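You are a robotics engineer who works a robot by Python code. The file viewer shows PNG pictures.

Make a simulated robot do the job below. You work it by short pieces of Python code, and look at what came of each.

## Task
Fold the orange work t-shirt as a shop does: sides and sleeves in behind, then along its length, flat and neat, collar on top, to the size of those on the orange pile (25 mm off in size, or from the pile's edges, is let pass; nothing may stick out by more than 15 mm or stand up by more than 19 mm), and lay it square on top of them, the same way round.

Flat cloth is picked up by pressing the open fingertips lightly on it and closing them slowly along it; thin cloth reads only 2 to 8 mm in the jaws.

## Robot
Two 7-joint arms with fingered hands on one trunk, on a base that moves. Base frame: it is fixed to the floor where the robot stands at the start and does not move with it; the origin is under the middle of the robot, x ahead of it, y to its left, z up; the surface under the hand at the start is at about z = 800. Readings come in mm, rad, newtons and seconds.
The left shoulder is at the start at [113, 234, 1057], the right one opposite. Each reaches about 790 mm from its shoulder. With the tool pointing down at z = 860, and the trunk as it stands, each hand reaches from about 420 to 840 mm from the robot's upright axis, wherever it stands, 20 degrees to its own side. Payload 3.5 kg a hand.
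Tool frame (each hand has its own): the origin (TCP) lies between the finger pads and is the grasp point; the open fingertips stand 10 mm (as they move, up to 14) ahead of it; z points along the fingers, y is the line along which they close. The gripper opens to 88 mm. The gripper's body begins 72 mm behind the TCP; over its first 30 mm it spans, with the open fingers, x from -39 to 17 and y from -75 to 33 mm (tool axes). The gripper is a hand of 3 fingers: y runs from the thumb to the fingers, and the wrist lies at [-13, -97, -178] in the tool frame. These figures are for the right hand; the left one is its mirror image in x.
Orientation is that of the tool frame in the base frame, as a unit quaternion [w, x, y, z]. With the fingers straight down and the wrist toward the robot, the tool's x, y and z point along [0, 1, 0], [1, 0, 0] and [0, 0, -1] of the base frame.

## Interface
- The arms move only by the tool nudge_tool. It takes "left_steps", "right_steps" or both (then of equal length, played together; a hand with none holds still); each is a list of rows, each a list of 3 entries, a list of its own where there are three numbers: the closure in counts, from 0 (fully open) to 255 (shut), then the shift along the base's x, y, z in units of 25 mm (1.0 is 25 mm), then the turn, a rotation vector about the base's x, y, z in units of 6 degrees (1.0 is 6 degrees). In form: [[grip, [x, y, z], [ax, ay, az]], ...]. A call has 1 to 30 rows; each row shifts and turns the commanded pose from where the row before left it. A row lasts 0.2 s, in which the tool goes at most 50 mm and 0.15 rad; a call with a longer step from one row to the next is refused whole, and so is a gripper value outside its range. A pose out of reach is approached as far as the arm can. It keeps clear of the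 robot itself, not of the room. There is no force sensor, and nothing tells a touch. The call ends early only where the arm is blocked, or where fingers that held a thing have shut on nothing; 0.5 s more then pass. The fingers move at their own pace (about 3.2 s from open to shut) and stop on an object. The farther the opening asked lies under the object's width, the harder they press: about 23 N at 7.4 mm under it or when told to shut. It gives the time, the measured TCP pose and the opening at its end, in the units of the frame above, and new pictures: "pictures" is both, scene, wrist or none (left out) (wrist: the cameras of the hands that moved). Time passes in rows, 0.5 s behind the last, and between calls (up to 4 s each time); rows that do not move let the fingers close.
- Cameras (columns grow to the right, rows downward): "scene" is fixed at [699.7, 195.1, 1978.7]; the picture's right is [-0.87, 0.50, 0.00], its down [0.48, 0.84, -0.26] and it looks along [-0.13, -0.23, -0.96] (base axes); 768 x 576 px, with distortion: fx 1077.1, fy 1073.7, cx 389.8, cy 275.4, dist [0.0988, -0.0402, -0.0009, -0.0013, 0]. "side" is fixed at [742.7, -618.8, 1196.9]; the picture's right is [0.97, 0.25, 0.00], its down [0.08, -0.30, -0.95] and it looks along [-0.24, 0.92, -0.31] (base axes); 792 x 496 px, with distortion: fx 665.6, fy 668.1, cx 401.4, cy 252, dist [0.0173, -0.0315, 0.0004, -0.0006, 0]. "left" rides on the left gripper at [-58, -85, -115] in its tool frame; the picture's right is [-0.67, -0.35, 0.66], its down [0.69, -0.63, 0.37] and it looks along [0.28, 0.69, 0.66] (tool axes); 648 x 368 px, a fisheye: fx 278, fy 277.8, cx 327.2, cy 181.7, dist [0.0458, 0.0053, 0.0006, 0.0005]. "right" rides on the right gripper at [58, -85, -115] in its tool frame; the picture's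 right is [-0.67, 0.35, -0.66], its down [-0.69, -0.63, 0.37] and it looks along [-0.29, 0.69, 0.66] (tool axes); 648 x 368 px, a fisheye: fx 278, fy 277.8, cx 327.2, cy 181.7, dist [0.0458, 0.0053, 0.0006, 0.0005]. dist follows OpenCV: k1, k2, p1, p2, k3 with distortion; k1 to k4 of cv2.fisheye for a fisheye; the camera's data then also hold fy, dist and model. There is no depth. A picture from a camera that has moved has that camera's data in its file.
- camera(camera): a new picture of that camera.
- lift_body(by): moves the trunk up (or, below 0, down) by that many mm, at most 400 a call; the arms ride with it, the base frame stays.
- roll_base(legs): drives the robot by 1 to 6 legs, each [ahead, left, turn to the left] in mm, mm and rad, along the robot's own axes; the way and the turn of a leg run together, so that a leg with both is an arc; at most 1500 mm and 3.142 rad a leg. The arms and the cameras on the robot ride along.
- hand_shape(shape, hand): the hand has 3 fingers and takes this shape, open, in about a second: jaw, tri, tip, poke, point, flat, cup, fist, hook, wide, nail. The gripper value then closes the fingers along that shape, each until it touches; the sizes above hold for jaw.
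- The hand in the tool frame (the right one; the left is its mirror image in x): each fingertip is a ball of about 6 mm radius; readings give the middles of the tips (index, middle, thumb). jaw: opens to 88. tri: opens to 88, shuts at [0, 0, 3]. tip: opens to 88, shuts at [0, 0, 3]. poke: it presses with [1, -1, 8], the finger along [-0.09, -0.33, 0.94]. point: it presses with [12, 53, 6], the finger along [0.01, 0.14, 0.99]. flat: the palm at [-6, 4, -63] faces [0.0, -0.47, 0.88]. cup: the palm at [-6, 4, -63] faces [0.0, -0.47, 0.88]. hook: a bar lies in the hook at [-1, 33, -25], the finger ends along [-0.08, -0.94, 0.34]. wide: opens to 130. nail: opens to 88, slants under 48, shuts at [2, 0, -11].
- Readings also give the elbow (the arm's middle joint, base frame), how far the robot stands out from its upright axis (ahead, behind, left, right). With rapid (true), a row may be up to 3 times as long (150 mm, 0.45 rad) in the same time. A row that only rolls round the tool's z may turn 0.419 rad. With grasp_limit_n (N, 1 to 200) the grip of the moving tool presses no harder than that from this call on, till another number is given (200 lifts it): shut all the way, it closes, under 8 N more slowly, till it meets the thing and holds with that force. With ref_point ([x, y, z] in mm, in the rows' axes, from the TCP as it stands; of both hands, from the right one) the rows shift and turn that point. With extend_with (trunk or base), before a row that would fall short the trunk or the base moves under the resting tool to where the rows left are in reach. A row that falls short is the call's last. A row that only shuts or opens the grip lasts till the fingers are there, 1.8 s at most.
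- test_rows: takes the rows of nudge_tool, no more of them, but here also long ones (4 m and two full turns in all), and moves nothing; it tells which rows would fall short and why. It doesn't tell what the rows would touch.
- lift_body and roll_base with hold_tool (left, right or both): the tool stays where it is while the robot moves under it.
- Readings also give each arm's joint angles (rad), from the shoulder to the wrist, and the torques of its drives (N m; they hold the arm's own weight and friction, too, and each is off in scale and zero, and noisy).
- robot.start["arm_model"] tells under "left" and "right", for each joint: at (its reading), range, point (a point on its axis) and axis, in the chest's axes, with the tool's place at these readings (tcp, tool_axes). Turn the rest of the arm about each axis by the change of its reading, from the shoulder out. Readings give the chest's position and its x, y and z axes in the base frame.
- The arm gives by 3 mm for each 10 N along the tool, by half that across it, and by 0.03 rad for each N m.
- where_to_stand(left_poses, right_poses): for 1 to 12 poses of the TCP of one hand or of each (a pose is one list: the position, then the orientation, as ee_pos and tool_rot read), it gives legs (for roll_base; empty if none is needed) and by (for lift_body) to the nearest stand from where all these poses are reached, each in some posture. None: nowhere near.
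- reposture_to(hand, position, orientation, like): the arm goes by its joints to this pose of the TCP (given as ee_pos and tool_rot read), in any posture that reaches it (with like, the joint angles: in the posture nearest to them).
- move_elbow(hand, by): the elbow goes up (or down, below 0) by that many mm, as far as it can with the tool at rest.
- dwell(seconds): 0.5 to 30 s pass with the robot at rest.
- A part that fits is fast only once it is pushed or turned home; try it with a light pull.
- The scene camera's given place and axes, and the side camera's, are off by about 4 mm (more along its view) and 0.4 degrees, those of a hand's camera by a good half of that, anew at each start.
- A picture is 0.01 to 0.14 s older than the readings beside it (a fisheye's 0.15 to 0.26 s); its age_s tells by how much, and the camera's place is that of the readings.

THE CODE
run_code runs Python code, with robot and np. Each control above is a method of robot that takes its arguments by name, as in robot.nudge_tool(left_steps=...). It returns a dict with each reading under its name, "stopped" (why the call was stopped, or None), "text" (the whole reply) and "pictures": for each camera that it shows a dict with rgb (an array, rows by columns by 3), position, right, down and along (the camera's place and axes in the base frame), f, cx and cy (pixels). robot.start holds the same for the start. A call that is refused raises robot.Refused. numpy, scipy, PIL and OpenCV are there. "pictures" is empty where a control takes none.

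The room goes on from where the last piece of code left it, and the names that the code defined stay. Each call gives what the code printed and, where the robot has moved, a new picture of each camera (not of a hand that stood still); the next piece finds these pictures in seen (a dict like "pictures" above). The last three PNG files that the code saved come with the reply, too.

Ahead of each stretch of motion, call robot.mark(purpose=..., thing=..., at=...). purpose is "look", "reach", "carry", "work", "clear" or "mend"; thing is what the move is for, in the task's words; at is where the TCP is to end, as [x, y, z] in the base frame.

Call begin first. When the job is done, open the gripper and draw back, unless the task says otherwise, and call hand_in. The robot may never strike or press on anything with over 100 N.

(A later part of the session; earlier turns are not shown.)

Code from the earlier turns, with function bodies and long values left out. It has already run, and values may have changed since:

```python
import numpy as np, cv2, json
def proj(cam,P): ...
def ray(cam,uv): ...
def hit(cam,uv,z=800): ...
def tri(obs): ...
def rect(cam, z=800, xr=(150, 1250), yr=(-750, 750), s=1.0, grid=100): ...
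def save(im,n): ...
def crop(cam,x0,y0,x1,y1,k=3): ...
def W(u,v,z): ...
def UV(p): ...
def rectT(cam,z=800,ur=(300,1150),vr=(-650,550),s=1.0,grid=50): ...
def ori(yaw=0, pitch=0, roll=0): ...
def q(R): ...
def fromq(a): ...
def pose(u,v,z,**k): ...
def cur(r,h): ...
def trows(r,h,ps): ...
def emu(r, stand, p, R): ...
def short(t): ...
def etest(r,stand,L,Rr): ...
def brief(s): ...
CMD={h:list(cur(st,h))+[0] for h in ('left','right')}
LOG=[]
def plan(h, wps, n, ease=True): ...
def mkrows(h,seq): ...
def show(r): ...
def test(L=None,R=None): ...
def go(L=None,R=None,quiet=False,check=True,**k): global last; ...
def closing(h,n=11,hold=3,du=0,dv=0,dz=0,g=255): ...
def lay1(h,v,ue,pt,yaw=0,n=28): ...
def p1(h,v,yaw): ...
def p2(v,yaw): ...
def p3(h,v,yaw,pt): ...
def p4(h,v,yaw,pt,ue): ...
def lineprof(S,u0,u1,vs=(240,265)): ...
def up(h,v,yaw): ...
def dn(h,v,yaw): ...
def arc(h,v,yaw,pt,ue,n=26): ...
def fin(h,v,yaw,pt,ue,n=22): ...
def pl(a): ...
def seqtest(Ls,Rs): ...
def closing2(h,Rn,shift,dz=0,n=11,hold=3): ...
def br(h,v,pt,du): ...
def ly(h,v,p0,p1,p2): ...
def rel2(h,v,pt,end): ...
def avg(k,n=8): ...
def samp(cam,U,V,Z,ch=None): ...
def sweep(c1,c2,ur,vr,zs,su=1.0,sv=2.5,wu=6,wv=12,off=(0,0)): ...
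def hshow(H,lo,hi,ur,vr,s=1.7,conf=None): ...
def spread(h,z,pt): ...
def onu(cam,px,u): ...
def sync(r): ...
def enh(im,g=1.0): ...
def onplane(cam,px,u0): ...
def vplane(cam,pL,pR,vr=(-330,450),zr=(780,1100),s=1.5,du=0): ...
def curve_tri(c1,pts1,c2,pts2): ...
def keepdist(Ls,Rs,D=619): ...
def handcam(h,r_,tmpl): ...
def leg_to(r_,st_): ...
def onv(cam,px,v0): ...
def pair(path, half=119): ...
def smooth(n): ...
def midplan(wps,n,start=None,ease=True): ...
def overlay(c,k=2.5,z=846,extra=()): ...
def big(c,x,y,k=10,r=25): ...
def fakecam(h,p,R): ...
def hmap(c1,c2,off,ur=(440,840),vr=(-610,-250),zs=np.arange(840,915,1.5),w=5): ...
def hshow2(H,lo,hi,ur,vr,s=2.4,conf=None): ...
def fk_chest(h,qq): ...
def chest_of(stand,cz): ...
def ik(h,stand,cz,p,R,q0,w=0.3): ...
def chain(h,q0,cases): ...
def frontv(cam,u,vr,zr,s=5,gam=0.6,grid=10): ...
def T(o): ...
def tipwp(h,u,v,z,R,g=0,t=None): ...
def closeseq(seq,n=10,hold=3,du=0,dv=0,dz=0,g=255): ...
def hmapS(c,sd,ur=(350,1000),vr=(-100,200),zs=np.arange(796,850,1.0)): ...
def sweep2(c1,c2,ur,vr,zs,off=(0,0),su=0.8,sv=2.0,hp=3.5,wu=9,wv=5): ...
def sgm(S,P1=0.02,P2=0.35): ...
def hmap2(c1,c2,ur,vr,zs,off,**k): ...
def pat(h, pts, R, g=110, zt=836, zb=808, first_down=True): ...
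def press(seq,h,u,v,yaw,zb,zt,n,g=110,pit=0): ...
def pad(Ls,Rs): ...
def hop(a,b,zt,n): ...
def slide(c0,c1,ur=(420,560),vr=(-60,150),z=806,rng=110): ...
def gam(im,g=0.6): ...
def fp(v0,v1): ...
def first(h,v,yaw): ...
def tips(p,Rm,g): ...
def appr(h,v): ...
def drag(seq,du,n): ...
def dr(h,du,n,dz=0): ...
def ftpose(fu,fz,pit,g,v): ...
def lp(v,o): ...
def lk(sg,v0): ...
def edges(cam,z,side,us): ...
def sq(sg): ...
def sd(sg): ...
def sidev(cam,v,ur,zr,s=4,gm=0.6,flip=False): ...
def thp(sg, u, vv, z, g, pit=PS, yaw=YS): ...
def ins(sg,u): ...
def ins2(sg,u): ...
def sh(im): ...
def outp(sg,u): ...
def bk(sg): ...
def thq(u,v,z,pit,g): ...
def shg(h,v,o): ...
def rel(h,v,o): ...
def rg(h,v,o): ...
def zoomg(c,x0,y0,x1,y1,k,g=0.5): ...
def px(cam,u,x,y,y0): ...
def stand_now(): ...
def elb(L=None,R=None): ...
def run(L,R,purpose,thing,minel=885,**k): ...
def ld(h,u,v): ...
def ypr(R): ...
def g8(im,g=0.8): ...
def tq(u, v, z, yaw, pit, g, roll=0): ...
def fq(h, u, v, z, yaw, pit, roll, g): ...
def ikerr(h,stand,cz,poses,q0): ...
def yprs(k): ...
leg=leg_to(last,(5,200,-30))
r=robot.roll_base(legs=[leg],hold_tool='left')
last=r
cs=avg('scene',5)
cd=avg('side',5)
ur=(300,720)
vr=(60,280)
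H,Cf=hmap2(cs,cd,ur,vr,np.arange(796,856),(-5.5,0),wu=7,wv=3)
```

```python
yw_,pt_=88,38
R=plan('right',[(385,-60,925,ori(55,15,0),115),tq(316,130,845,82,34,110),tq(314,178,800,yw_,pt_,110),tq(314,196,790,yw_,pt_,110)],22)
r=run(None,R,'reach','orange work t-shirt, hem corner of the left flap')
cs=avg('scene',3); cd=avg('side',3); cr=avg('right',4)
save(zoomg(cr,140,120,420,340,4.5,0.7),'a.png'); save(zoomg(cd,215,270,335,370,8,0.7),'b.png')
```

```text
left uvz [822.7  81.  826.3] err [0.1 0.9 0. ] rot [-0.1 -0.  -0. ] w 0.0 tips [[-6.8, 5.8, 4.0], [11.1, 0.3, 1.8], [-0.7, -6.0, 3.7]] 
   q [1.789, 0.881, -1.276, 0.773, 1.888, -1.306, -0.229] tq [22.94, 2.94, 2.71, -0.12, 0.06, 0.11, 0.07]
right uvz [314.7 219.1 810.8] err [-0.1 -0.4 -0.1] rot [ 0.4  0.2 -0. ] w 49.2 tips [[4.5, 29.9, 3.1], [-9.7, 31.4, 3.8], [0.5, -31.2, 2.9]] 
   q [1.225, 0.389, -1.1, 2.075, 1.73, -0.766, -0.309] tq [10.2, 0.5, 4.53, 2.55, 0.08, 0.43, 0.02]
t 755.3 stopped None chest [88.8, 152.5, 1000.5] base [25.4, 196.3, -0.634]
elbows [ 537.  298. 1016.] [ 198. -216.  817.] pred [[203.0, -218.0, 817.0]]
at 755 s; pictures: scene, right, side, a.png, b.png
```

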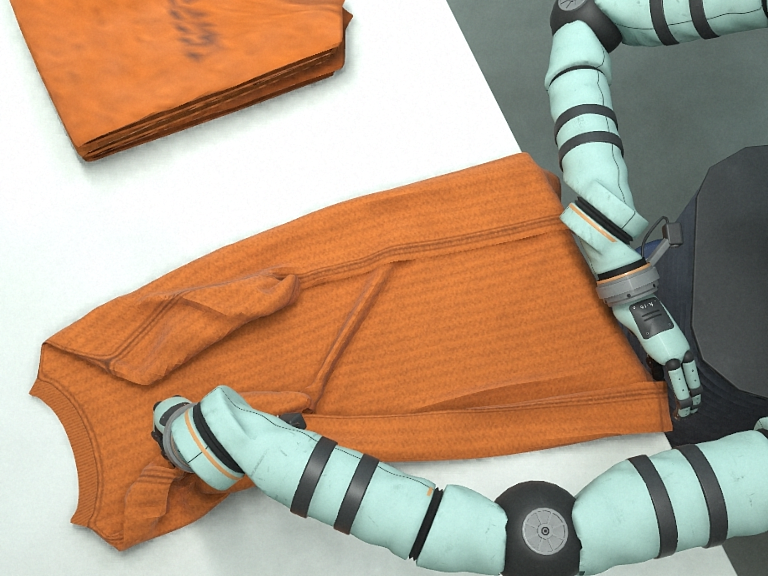

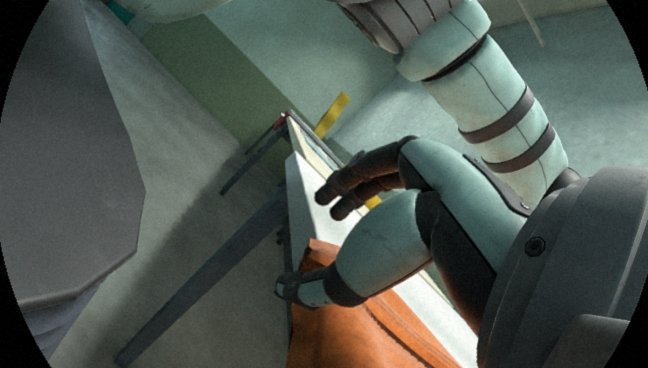

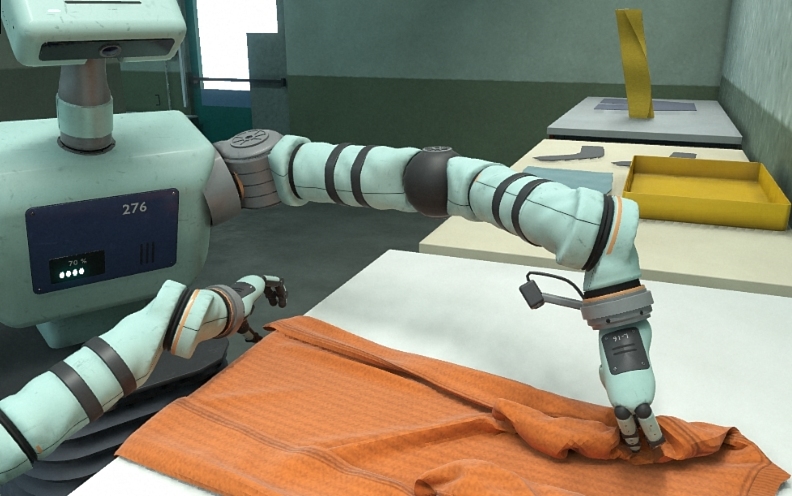

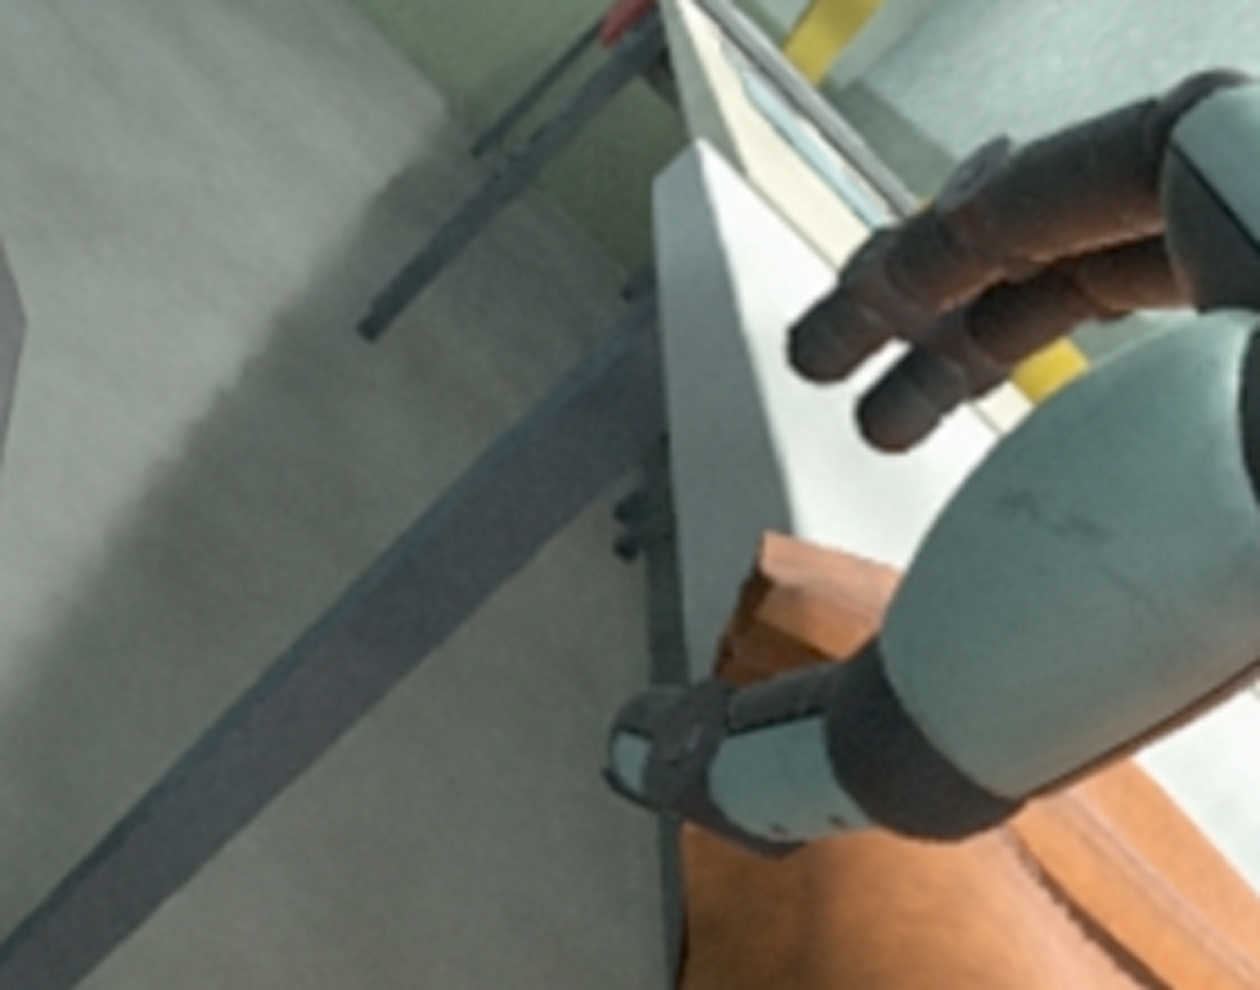

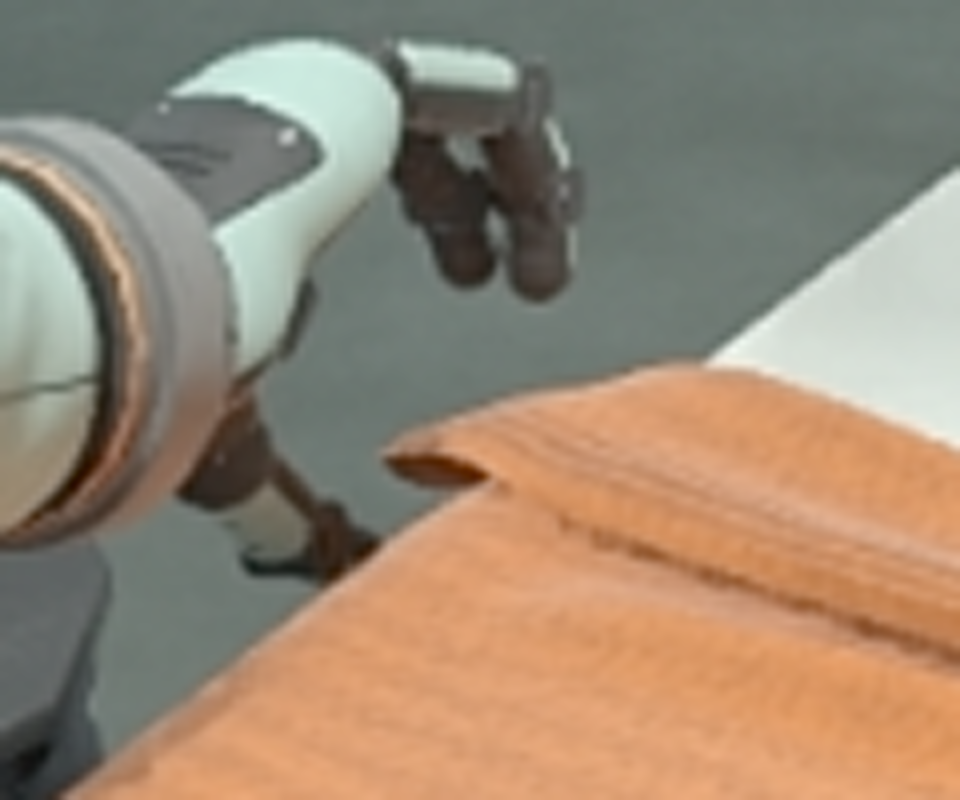

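```python
R=plan('right',[tq(316,210,791,yw_,pt_,125)+(3,),tq(318,221,803,yw_,pt_,150)+(6,),tq(324,227,815,yw_,pt_,180)+(9,)],9,ease=False)
r=run(None,R,'reach','orange work t-shirt, hem corner of the left flap')
cs=avg('scene',3); cd=avg('side',3); cr=avg('right',4)
save(zoomg(cr,180,120,420,340,4.5,0.7),'a.png'); save(zoomg(cd,230,270,350,370,8,0.7),'b.png')
```

```text
left uvz [822.8  81.1 826.3] err [0.2 1.  0. ] rot [-0.1 -0.  -0. ] w 0.0 tips [[-6.8, 5.8, 4.0], [11.1, 0.3, 1.8], [-0.7, -6.0, 3.7]] 
   q [1.789, 0.883, -1.276, 0.773, 1.888, -1.306, -0.229] tq [22.84, 3.43, 2.88, 0.33, 0.03, 0.05, 0.11]
right uvz [324.1 241.2 828.9] err [-0.4 -0.   0.2] rot [ 0.2 -0.1 -0. ] w 25.5 tips [[4.9, 16.3, 3.0], [-8.6, 19.2, 4.2], [0.3, -13.4, 1.2]] 
   q [1.297, 0.319, -1.098, 2.033, 1.686, -0.763, -0.223] tq [10.26, -0.16, 4.77, 2.24, 0.0, 0.48, 0.04]
t 757.6 stopped None chest [88.9, 152.6, 1000.5] base [25.4, 196.3, -0.634]
elbows [ 537.  298. 1016.] [ 221. -198.  829.] pred [[224.0, -199.0, 827.0]]
at 758 s; pictures: scene, right, side, a.png, b.png
```

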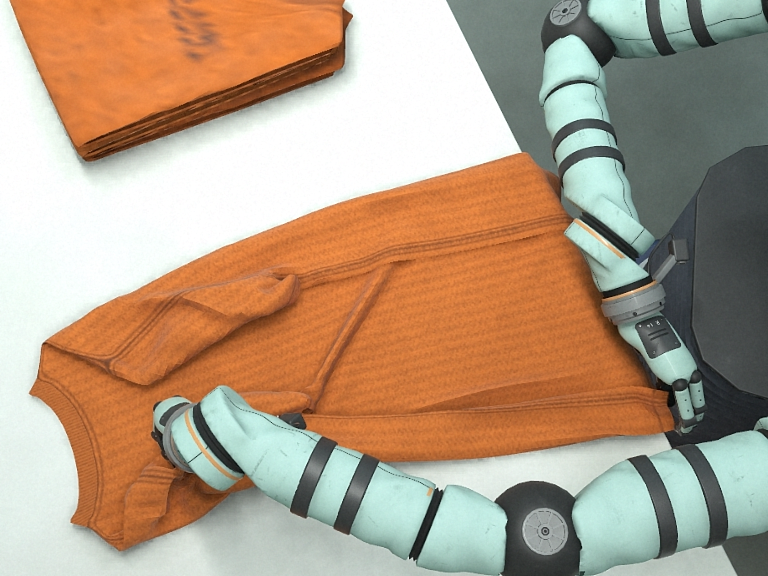

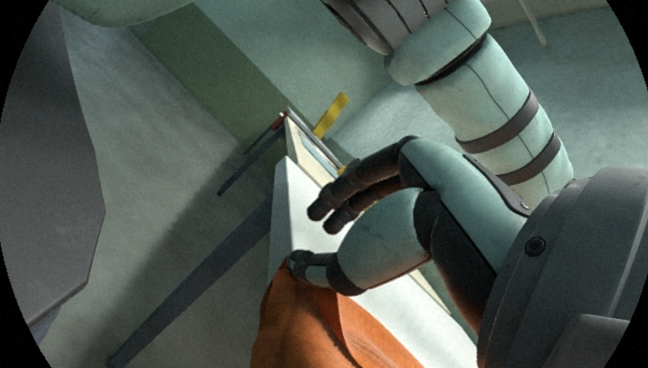

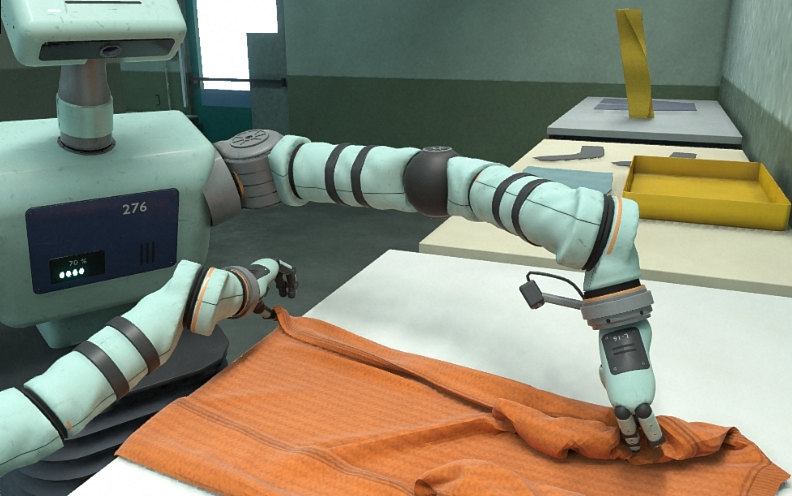

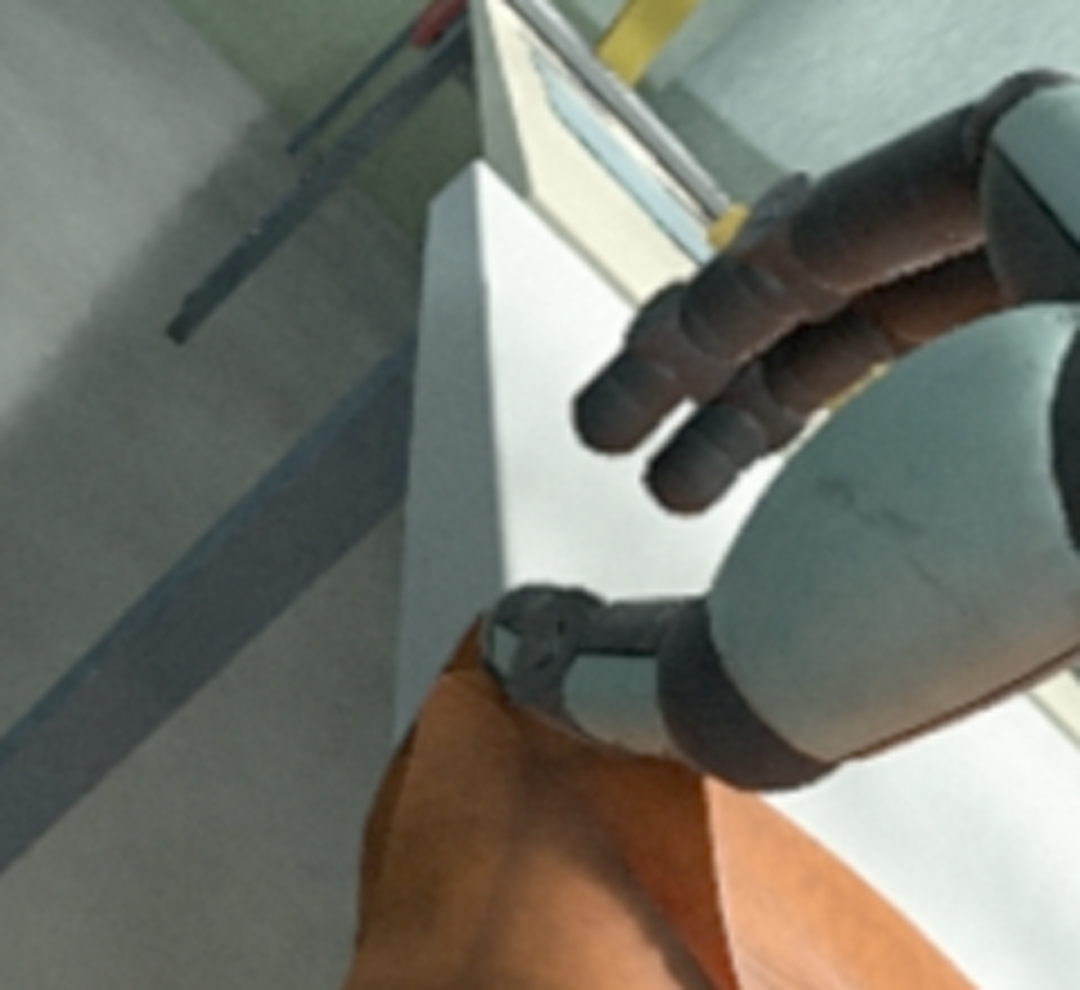

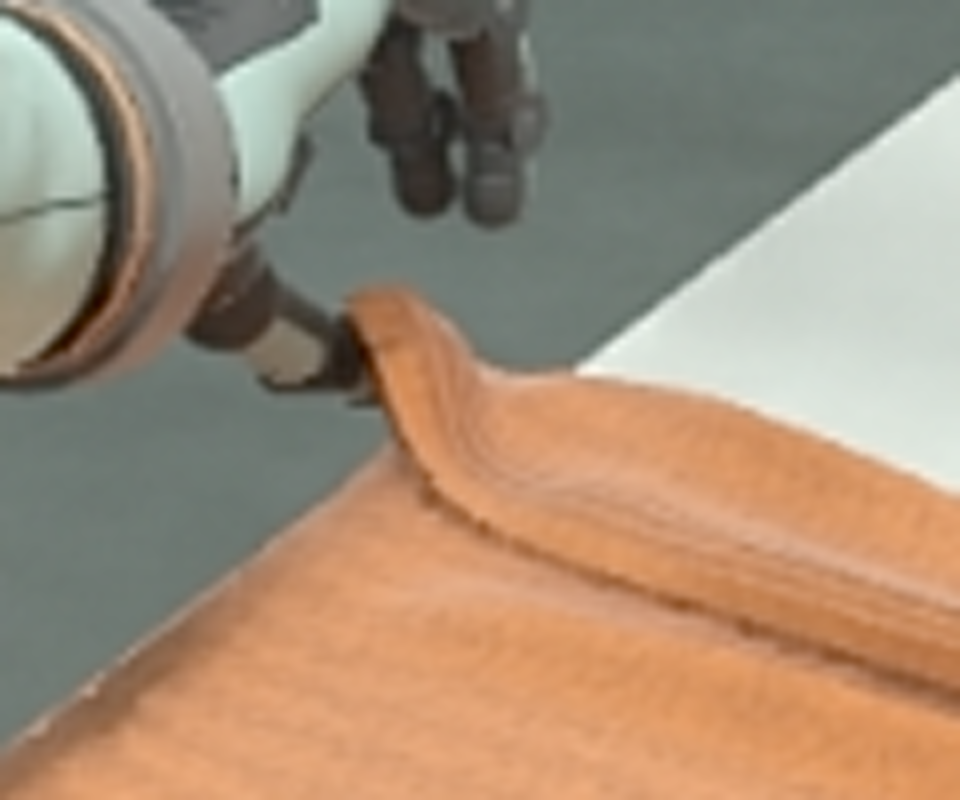

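```python
R=plan('right',[tq(327,228,816,yw_,pt_,225)+(4,),tq(328,228,817,yw_,pt_,255)+(7,)],7,ease=False); R+=[R[-1]]*3
r=run(None,R,'reach','orange work t-shirt, hem corner of the left flap')
cd=avg('side',3); save(zoomg(cd,230,270,350,370,8,0.7),'a.png')
R=plan('right',[tq(312,232,845,yw_,pt_,255)],5)
r=run(None,R,'work','orange work t-shirt, left side fold')
cs=avg('scene',3); cd=avg('side',3); cr=avg('right',4)
save(zoomg(cd,230,260,380,385,6.4,0.7),'b.png')
```

```text
left uvz [822.8  81.1 826.3] err [0.2 1.  0. ] rot [-0.1 -0.  -0. ] w 0.0 tips [[-6.8, 5.8, 4.0], [11.1, 0.3, 1.8], [-0.7, -6.0, 3.7]] 
   q [1.789, 0.883, -1.276, 0.773, 1.888, -1.306, -0.229] tq [22.8, 3.1, 2.87, -0.01, 0.08, 0.13, 0.06]
right uvz [327.7 233.2 823.9] err [-0.5 -0.4 -0. ] rot [ 0.2 -0.1 -0. ] w 0.0 tips [[5.8, -0.4, 2.9], [-11.0, 3.5, 4.8], [-0.5, 3.2, 1.9]] 
   q [1.283, 0.339, -1.093, 2.025, 1.728, -0.77, -0.274] tq [11.24, -0.03, 4.4, 2.07, 0.03, 0.38, 0.05]
t 760.8 stopped None chest [88.9, 152.6, 1000.5] base [25.4, 196.3, -0.634]
elbows [ 537.  298. 1016.] [ 215. -203.  827.] pred [[220.0, -204.0, 826.0]]
left uvz [822.8  81.1 826.3] err [0.2 1.  0. ] rot [-0.1 -0.  -0. ] w 0.0 tips [[-6.8, 5.8, 4.0], [11.1, 0.3, 1.8], [-0.7, -6.0, 3.7]] 
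   q [1.789, 0.883, -1.276, 0.773, 1.888, -1.306, -0.229] tq [22.85, 2.9, 2.78, -0.22, 0.05, 0.08, 0.02]
right uvz [312.  237.2 851.6] err [-0.1 -0.4 -0.3] rot [ 0.  -0.2 -0.1] w 0.0 tips [[5.8, -0.4, 2.9], [-11.0, 3.5, 4.8], [-0.5, 3.2, 1.9]] 
   q [1.339, 0.346, -1.079, 2.107, 1.646, -0.766, -0.105] tq [11.23, -0.46, 4.69, 1.3, 0.12, 0.53, 0.0]
t 762.1 stopped None chest [88.9, 152.6, 1000.5] base [25.4, 196.3, -0.634]
elbows [ 537.  298. 1016.] [ 226. -205.  843.] pred [[230.0, -206.0, 840.0]]
at 763 s; pictures: scene, right, side, a.png, b.png
```

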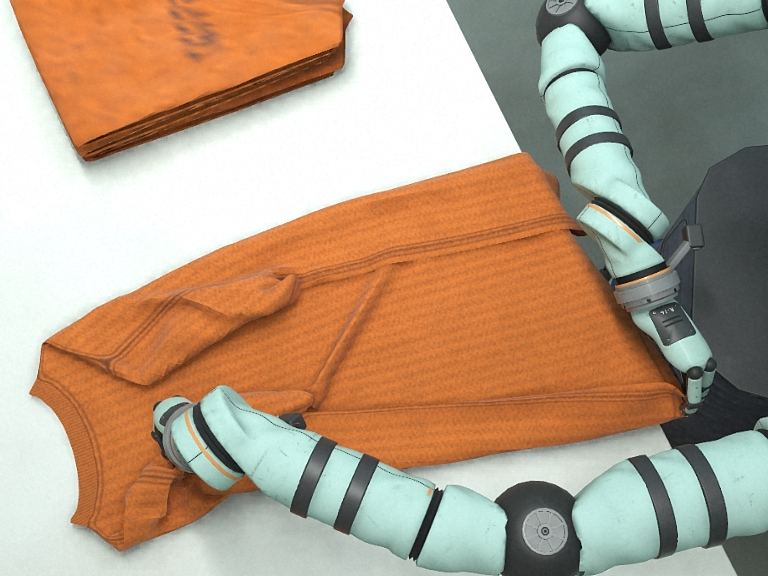

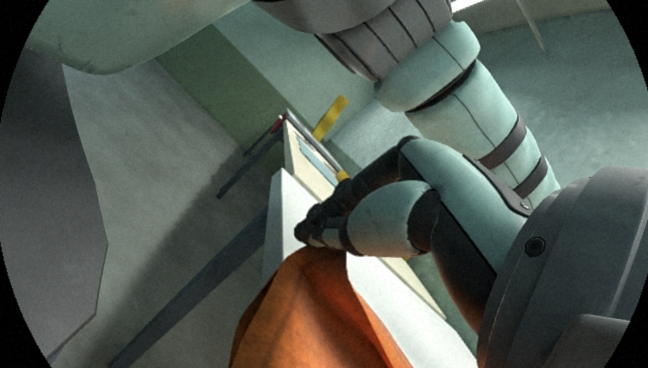

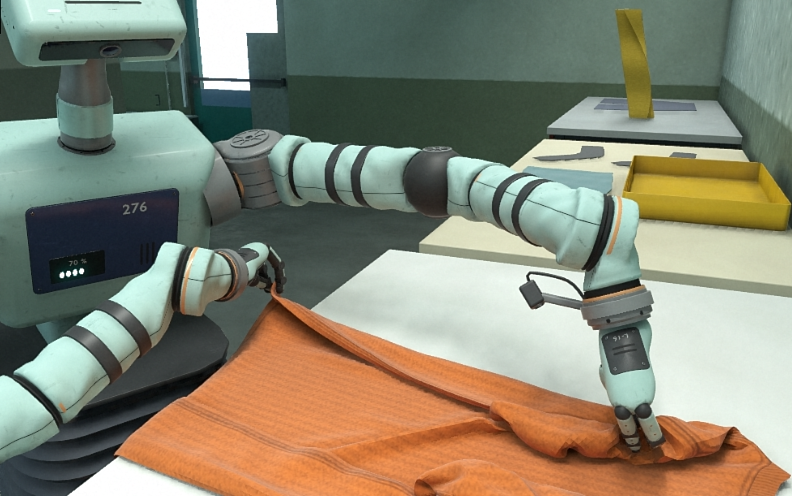

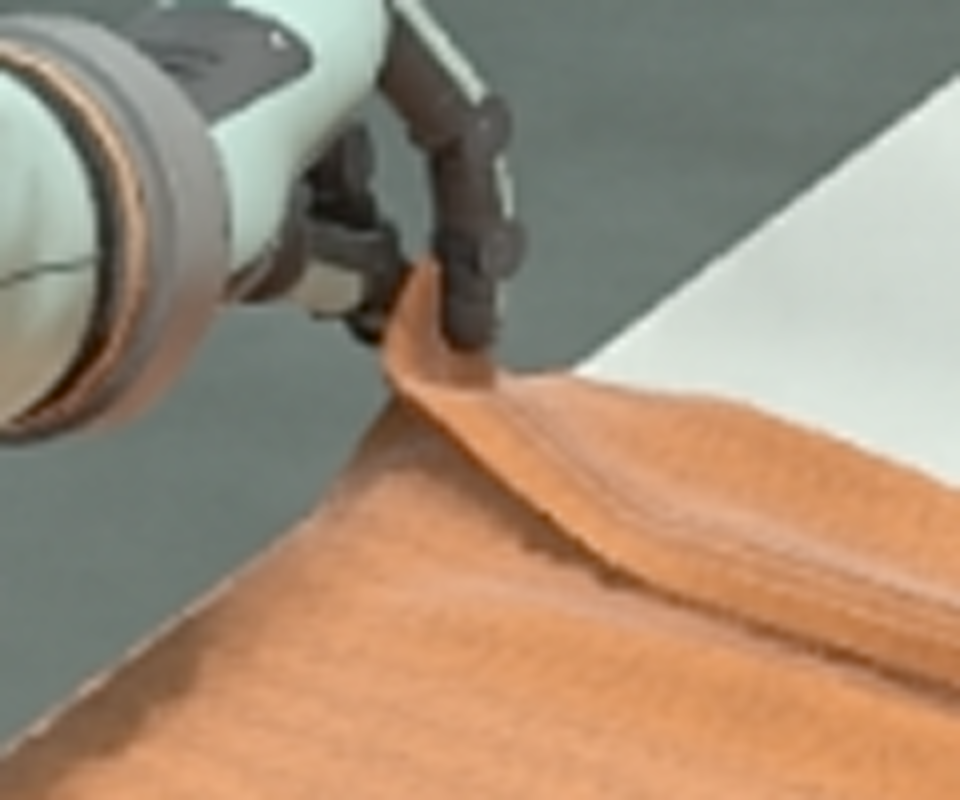

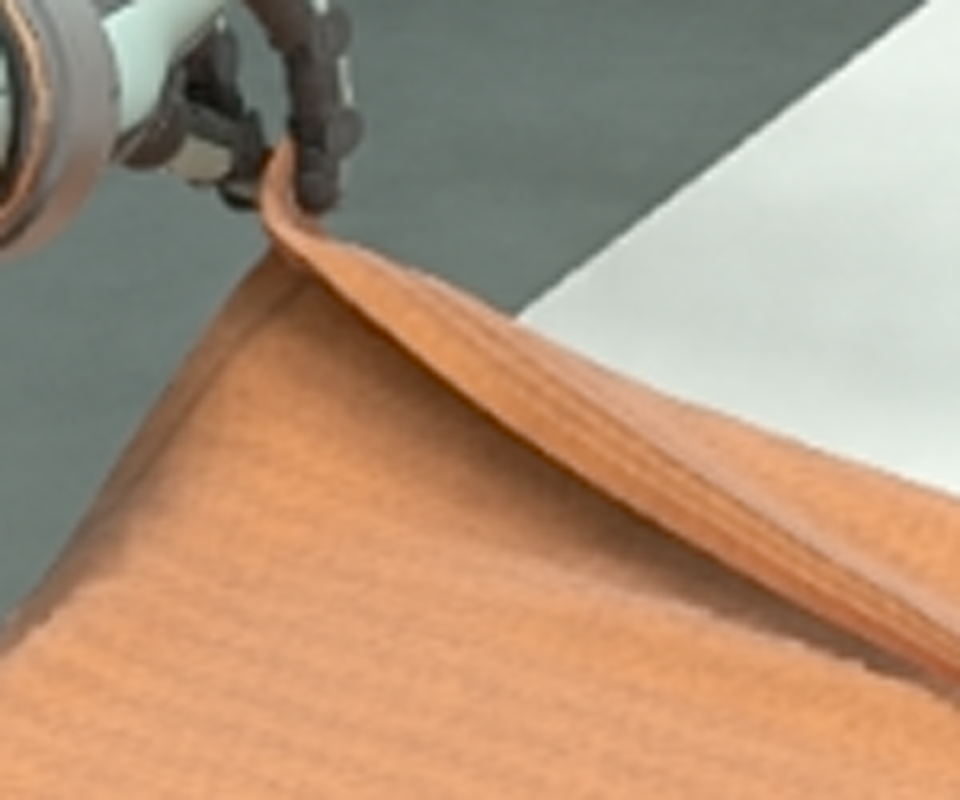

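```python
cr=avg('right',10); cs=avg('scene',6)
save(zoomg(cr,220,200,420,368,6,0.55),'a.png'); save(zoomg(cs,600,320,730,450,7,0.7),'b.png')
```

```text
at 763 s; pictures: a.png, b.png
```

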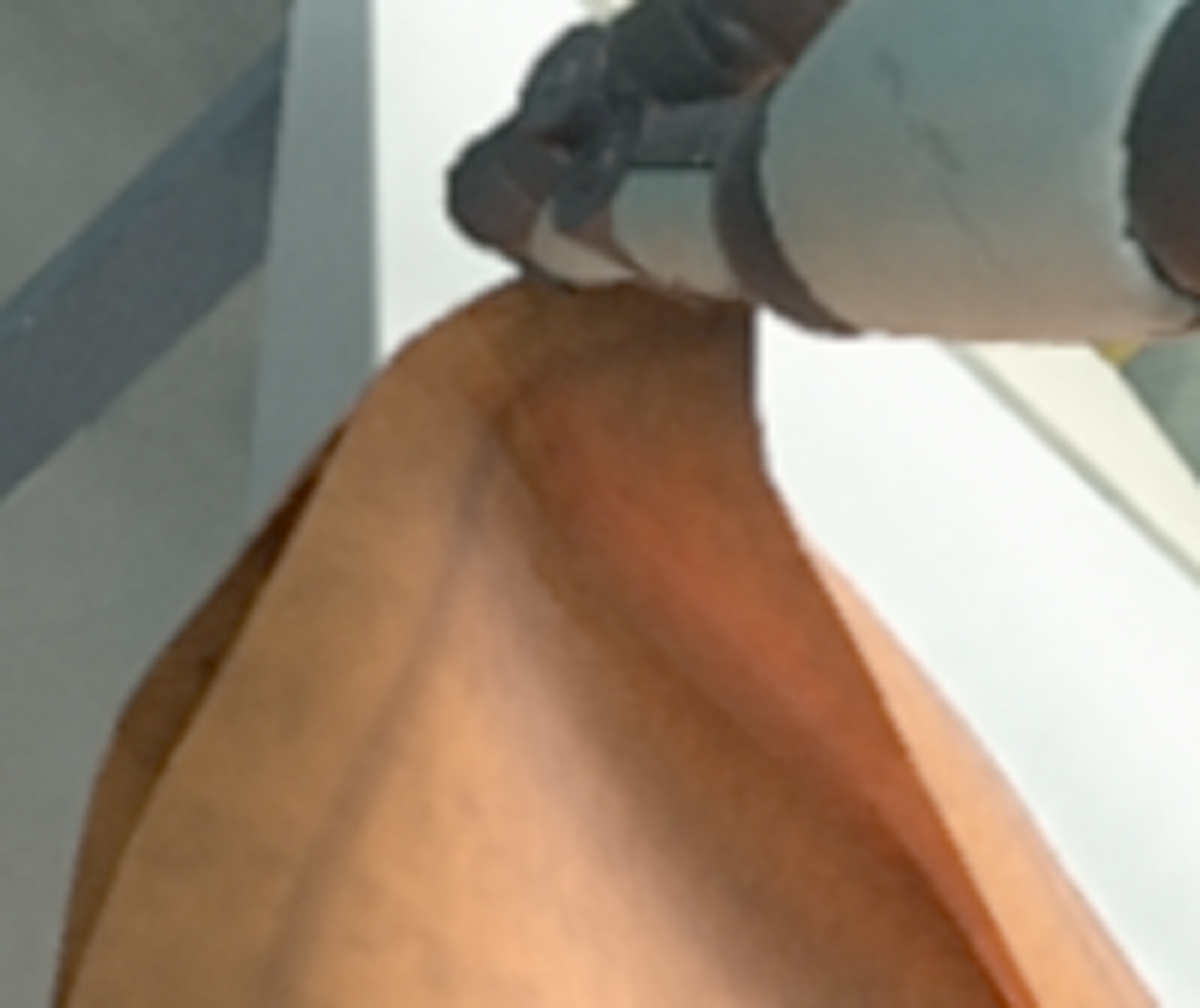

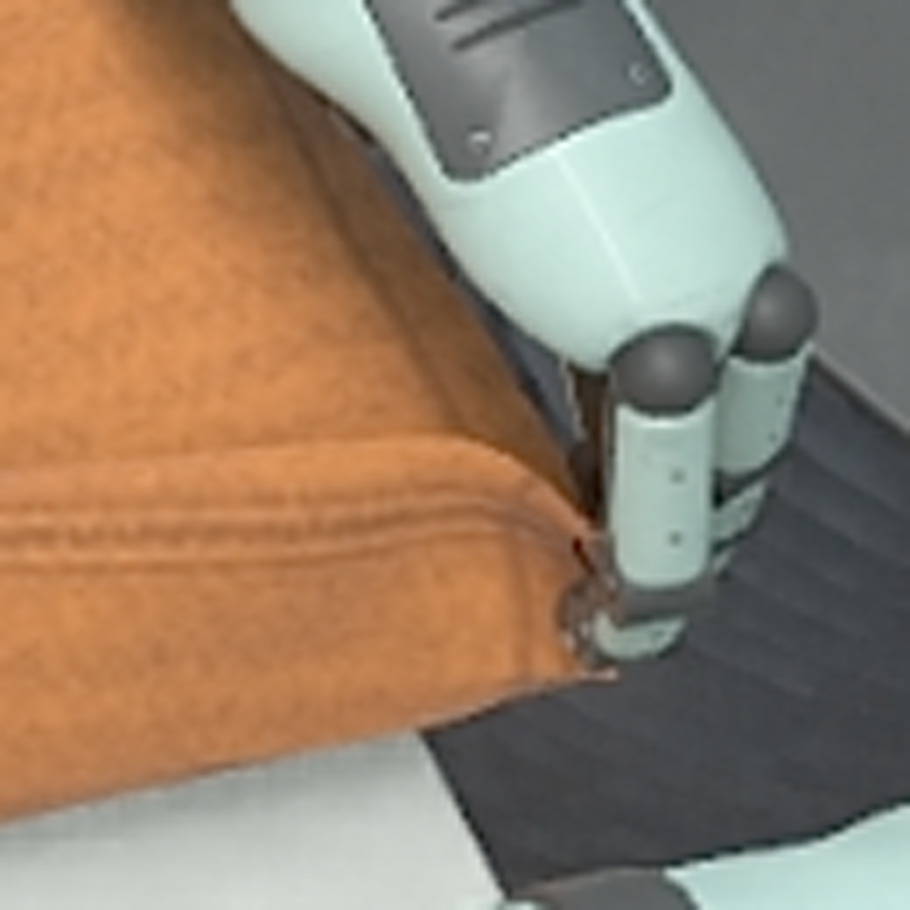

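```python
Rr=ori(88,38)
L=plan('left',[(815,110,866,ori(-72,-12,20),255,1),(807,160,880,ori(-72,-4,20),255,2),(803,205,858,ori(-72,4,20),255,3)],16)
R=plan('right',[(298,236,870,Rr,255,1),(284,238,880,Rr,255,2),(277,244,876,Rr,255,3)],16)
r=run(L,R,'mend','orange work t-shirt, open the left flap and pull the back flat')
if r:
    cs=avg('scene',4); cd=avg('side',3)
    save(rectT(cs,808,(240,1000),(-300,380),1.4,50),'a.png')
```

```text
left uvz [803.1 206.6 857.6] err [ 0.1  1.6 -0.4] rot [ 0.1 -0.2  0.2] w 0.0 tips [[-6.8, 5.8, 4.0], [11.1, 0.3, 1.8], [-0.7, -6.0, 3.7]] 
   q [1.468, 1.485, -1.072, 1.419, 1.946, -0.894, -0.332] tq [15.3, 4.84, 4.19, -0.04, 0.05, 0.32, 0.01]
right uvz [277.4 244.3 875.6] err [ 0.4  0.3 -0.4] rot [ 0.2 -0.1  0.1] w 0.0 tips [[5.8, -0.4, 2.9], [-11.0, 3.5, 4.8], [-0.5, 3.2, 1.9]] 
   q [1.372, 0.339, -1.075, 2.239, 1.487, -0.789, 0.145] tq [10.21, 0.17, 4.73, 1.38, -0.01, 0.51, 0.05]
t 766.3 stopped None chest [88.9, 153.4, 1000.5] base [25.4, 196.3, -0.634]
elbows [ 499.  484. 1027.] [ 233. -204.  851.] pred [[504.0, 479.0, 1029.0], [236.0, -204.0, 848.0]]
at 767 s; pictures: scene, right, left, side, a.png
```

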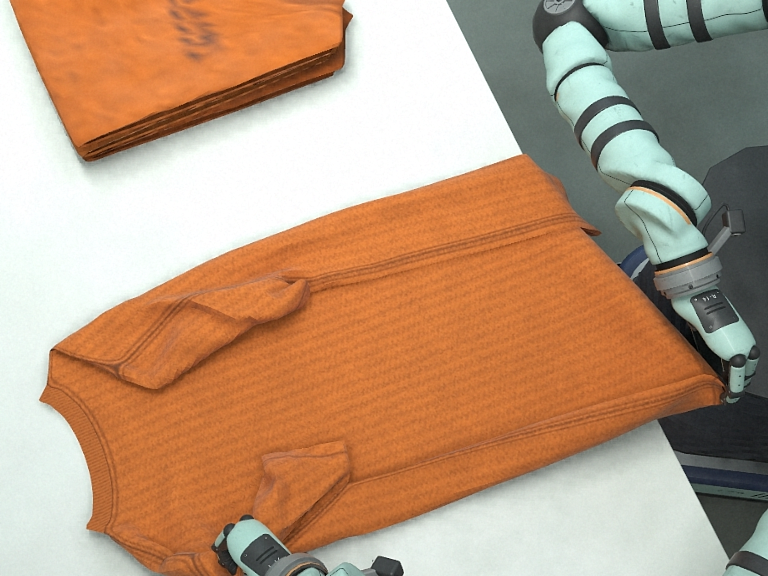

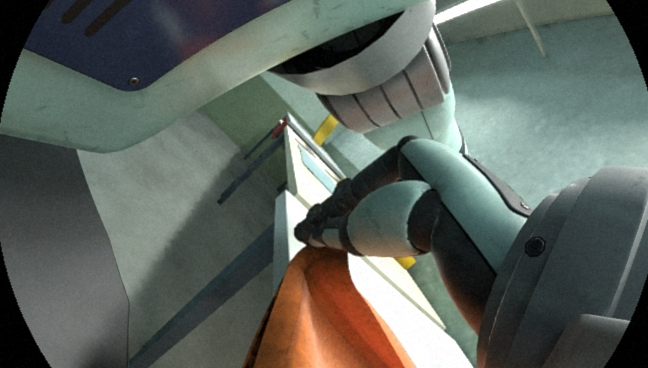

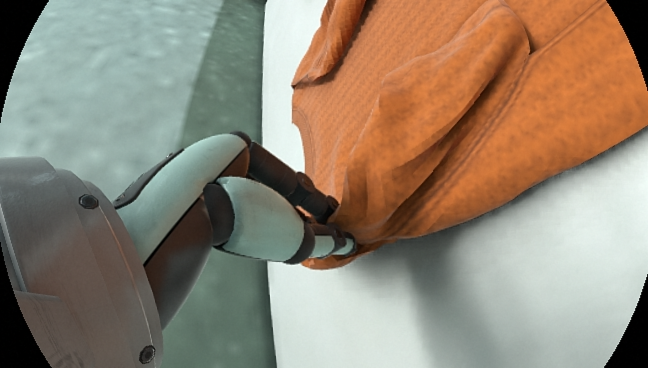

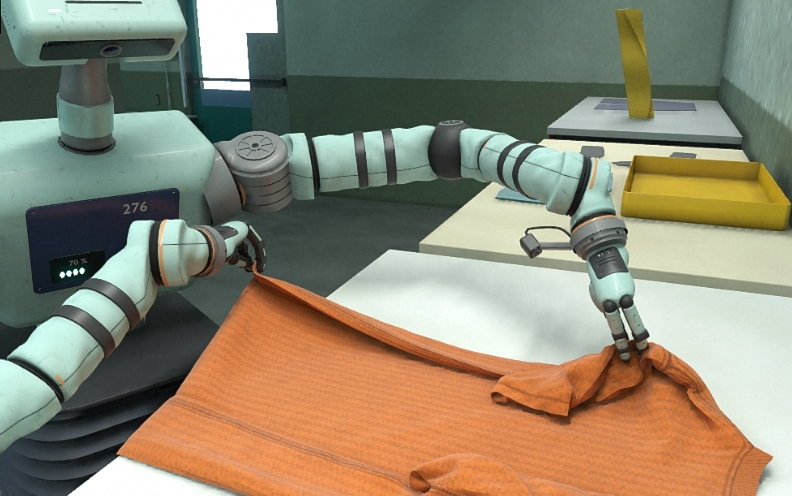

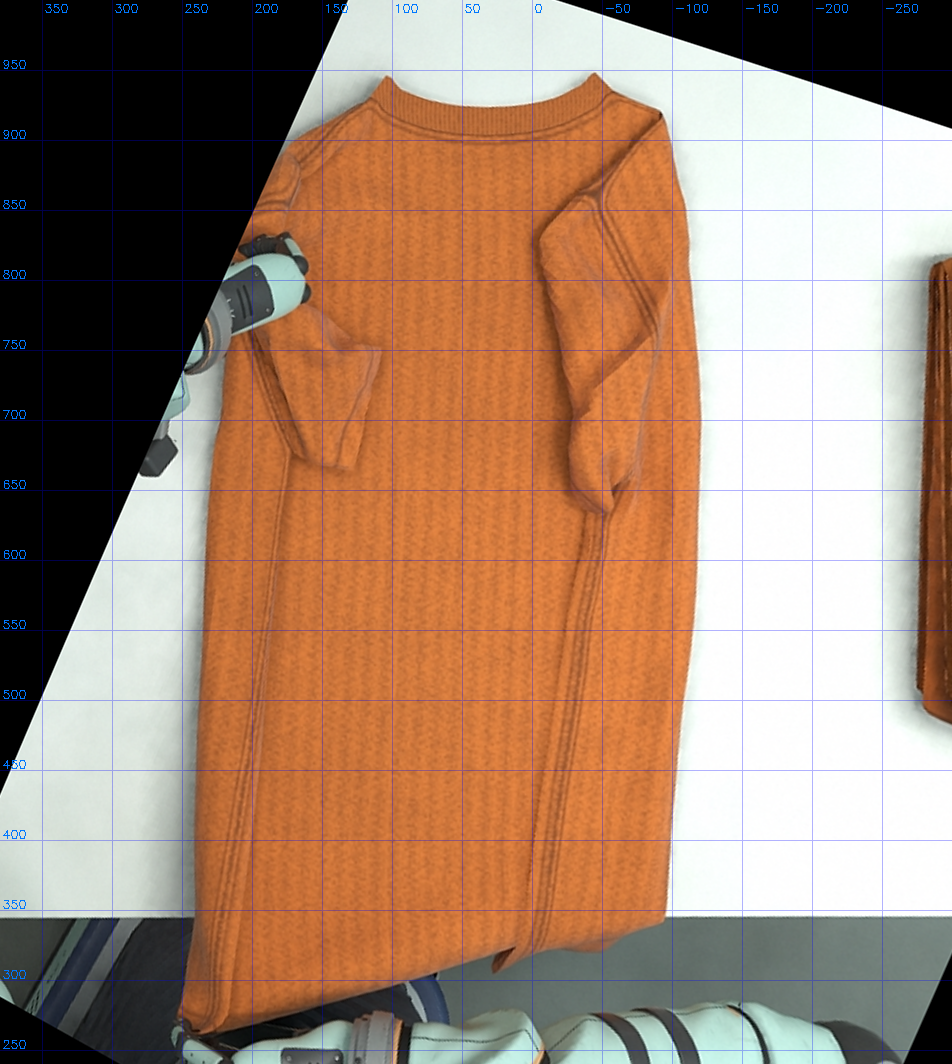

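```python
L=plan('left',[(801,196,878,ori(-72,0,20),255,1),(799,160,897,ori(-72,-6,20),255,2)],11)
R=plan('right',[(266,226,900,Rr,255,1),(261,175,922,Rr,255,2)],11)
r=run(L,R,'work','orange work t-shirt, fold the left side in')
if r:
    cs=avg('scene',4); cd=avg('side',3)
    save(rectT(cs,808,(240,1000),(-300,380),1.4,50),'a.png')
```

```text
left uvz [798.3 160.3 897.1] err [-0.7  0.3  0.1] rot [-0.4 -0.2 -0. ] w 0.0 tips [[-6.8, 5.8, 4.0], [11.1, 0.3, 1.8], [-0.7, -6.0, 3.7]] 
   q [1.728, 1.323, -1.175, 1.293, 1.937, -1.236, -0.134] tq [18.98, 3.49, 3.97, -0.04, 0.11, 0.16, 0.06]
right uvz [261.1 174.8 922.3] err [ 0.1 -0.2  0.3] rot [ 0.2 -0.1  0.1] w 0.0 tips [[5.8, -0.4, 2.9], [-11.0, 3.5, 4.8], [-0.5, 3.2, 1.9]] 
   q [1.419, 0.59, -0.908, 2.402, 1.765, -0.794, 0.108] tq [11.35, 1.16, 4.29, 0.07, 0.0, 0.52, 0.04]
t 770.1 stopped None chest [89.1, 152.7, 1000.0] base [25.4, 196.3, -0.634]
elbows [ 522.  427. 1046.] [ 208. -268.  891.] pred [[527.0, 421.0, 1042.0], [211.0, -268.0, 886.0]]
at 770 s; pictures: scene, right, left, side, a.png
```

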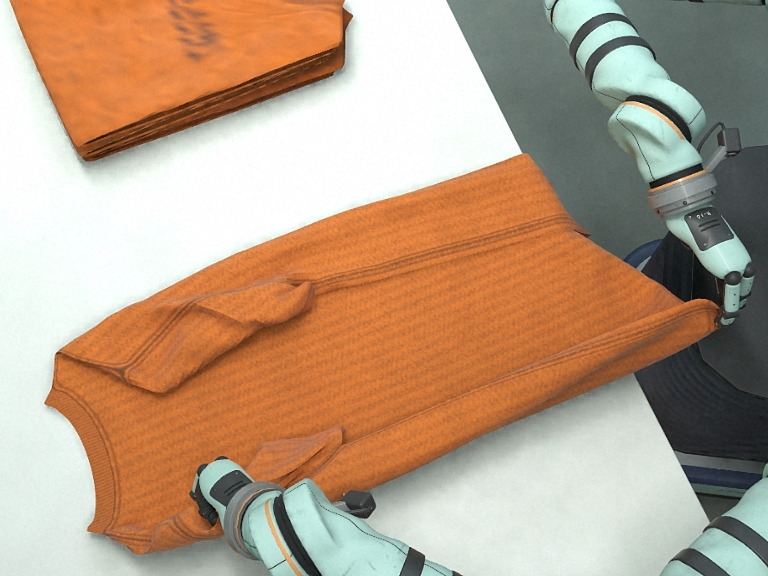

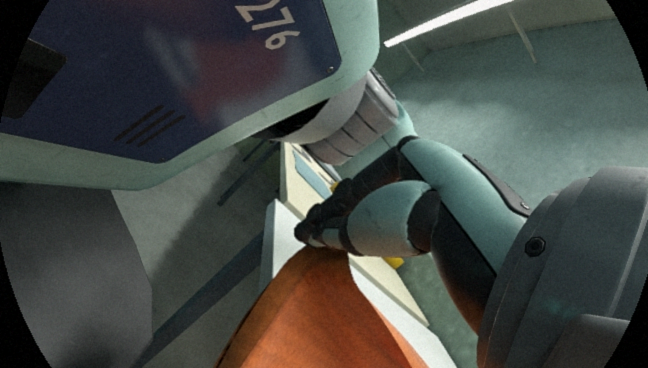

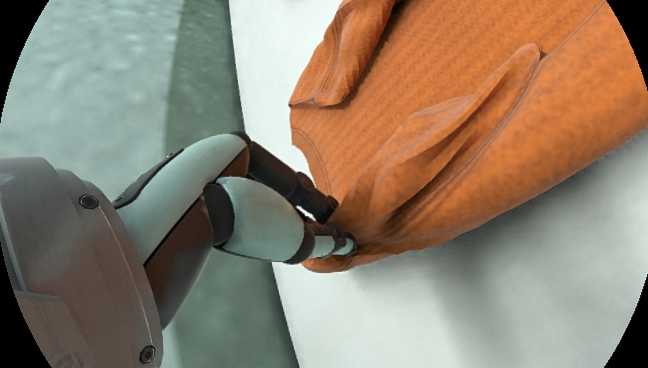

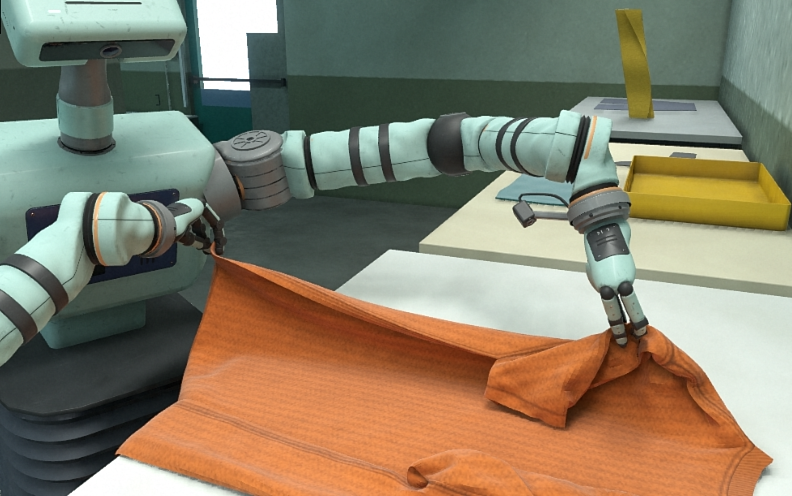

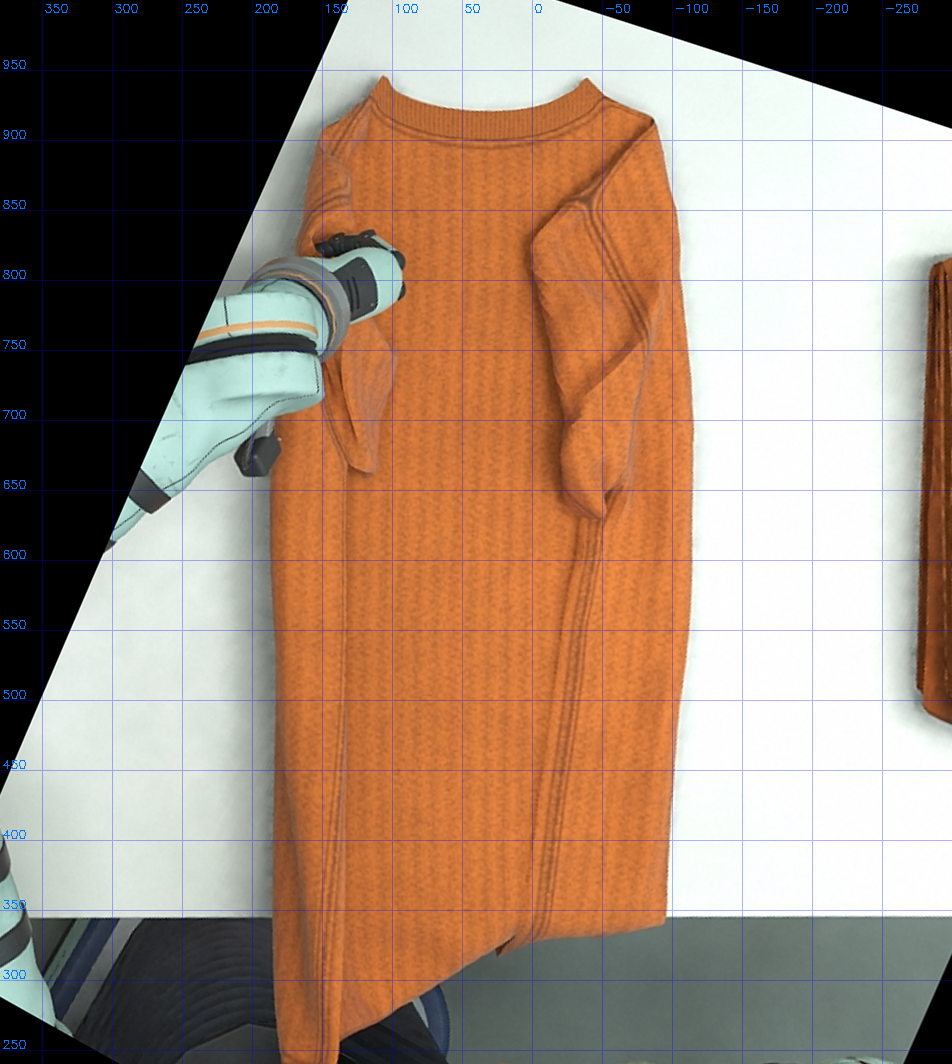

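```python
L=plan('left',[(798,118,884,ori(-72,-10,20),255,1),(798,92,858,ori(-72,-14,20),255,2),(798,82,832,ori(-72,-16,20),255,3)],14)
R=plan('right',[(261,115,905,ori(90,38),255,1),(261,75,866,ori(92,38),255,2),(261,58,828,ori(94,38),255,3)],14)
print(brief(test(L,R)),elb(L,R))
r=run(L,R,'work','orange work t-shirt, fold the left side in')
if r:
    cs=avg('scene',4); cd=avg('side',3)
    save(rectT(cs,808,(240,1000),(-300,380),1.4,50),'a.png')
```

```text
every row is in reach |  {'left': ([543.0, 322.0, 1020.0], [543.0, 322.0, 1020.0], [1.77, 0.98, -1.29, 1.0, 1.85, -1.32, -0.08]), 'right': ([85.0, -314.0, 826.0], [85.0, -314.0, 826.0], [0.98, 0.82, -0.75, 2.26, 2.39, -1.16, -0.63])}
left uvz [796.9  81.3 832.1] err [-1.1 -0.7  0.1] rot [ 0.  -0.1  0. ] w 0.0 tips [[-6.8, 5.8, 4.0], [11.1, -1.0, 2.6], [-0.7, -6.0, 3.7]] 
   q [1.772, 0.976, -1.264, 1.007, 1.838, -1.339, -0.065] tq [21.79, 2.76, 3.31, -0.02, 0.04, 0.1, 0.07]
right uvz [260.7  57.2 828.6] err [-0.3 -0.8  0.6] rot [-0.1  0.1 -0.3] w 0.0 tips [[5.8, -0.4, 2.9], [-11.0, 3.5, 4.8], [-0.5, 3.2, 1.9]] 
   q [0.984, 0.838, -0.745, 2.274, 2.395, -1.145, -0.628] tq [9.76, 3.78, 3.91, 1.82, 0.27, 0.35, 0.03]
t 773.7 stopped None chest [88.6, 152.0, 1000.0] base [25.4, 196.3, -0.634]
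elbows [ 540.  326. 1020.] [  81. -315.  832.] pred [[543.0, 322.0, 1020.0], [85.0, -314.0, 826.0]]
at 774 s; pictures: scene, right, left, side, a.png
```

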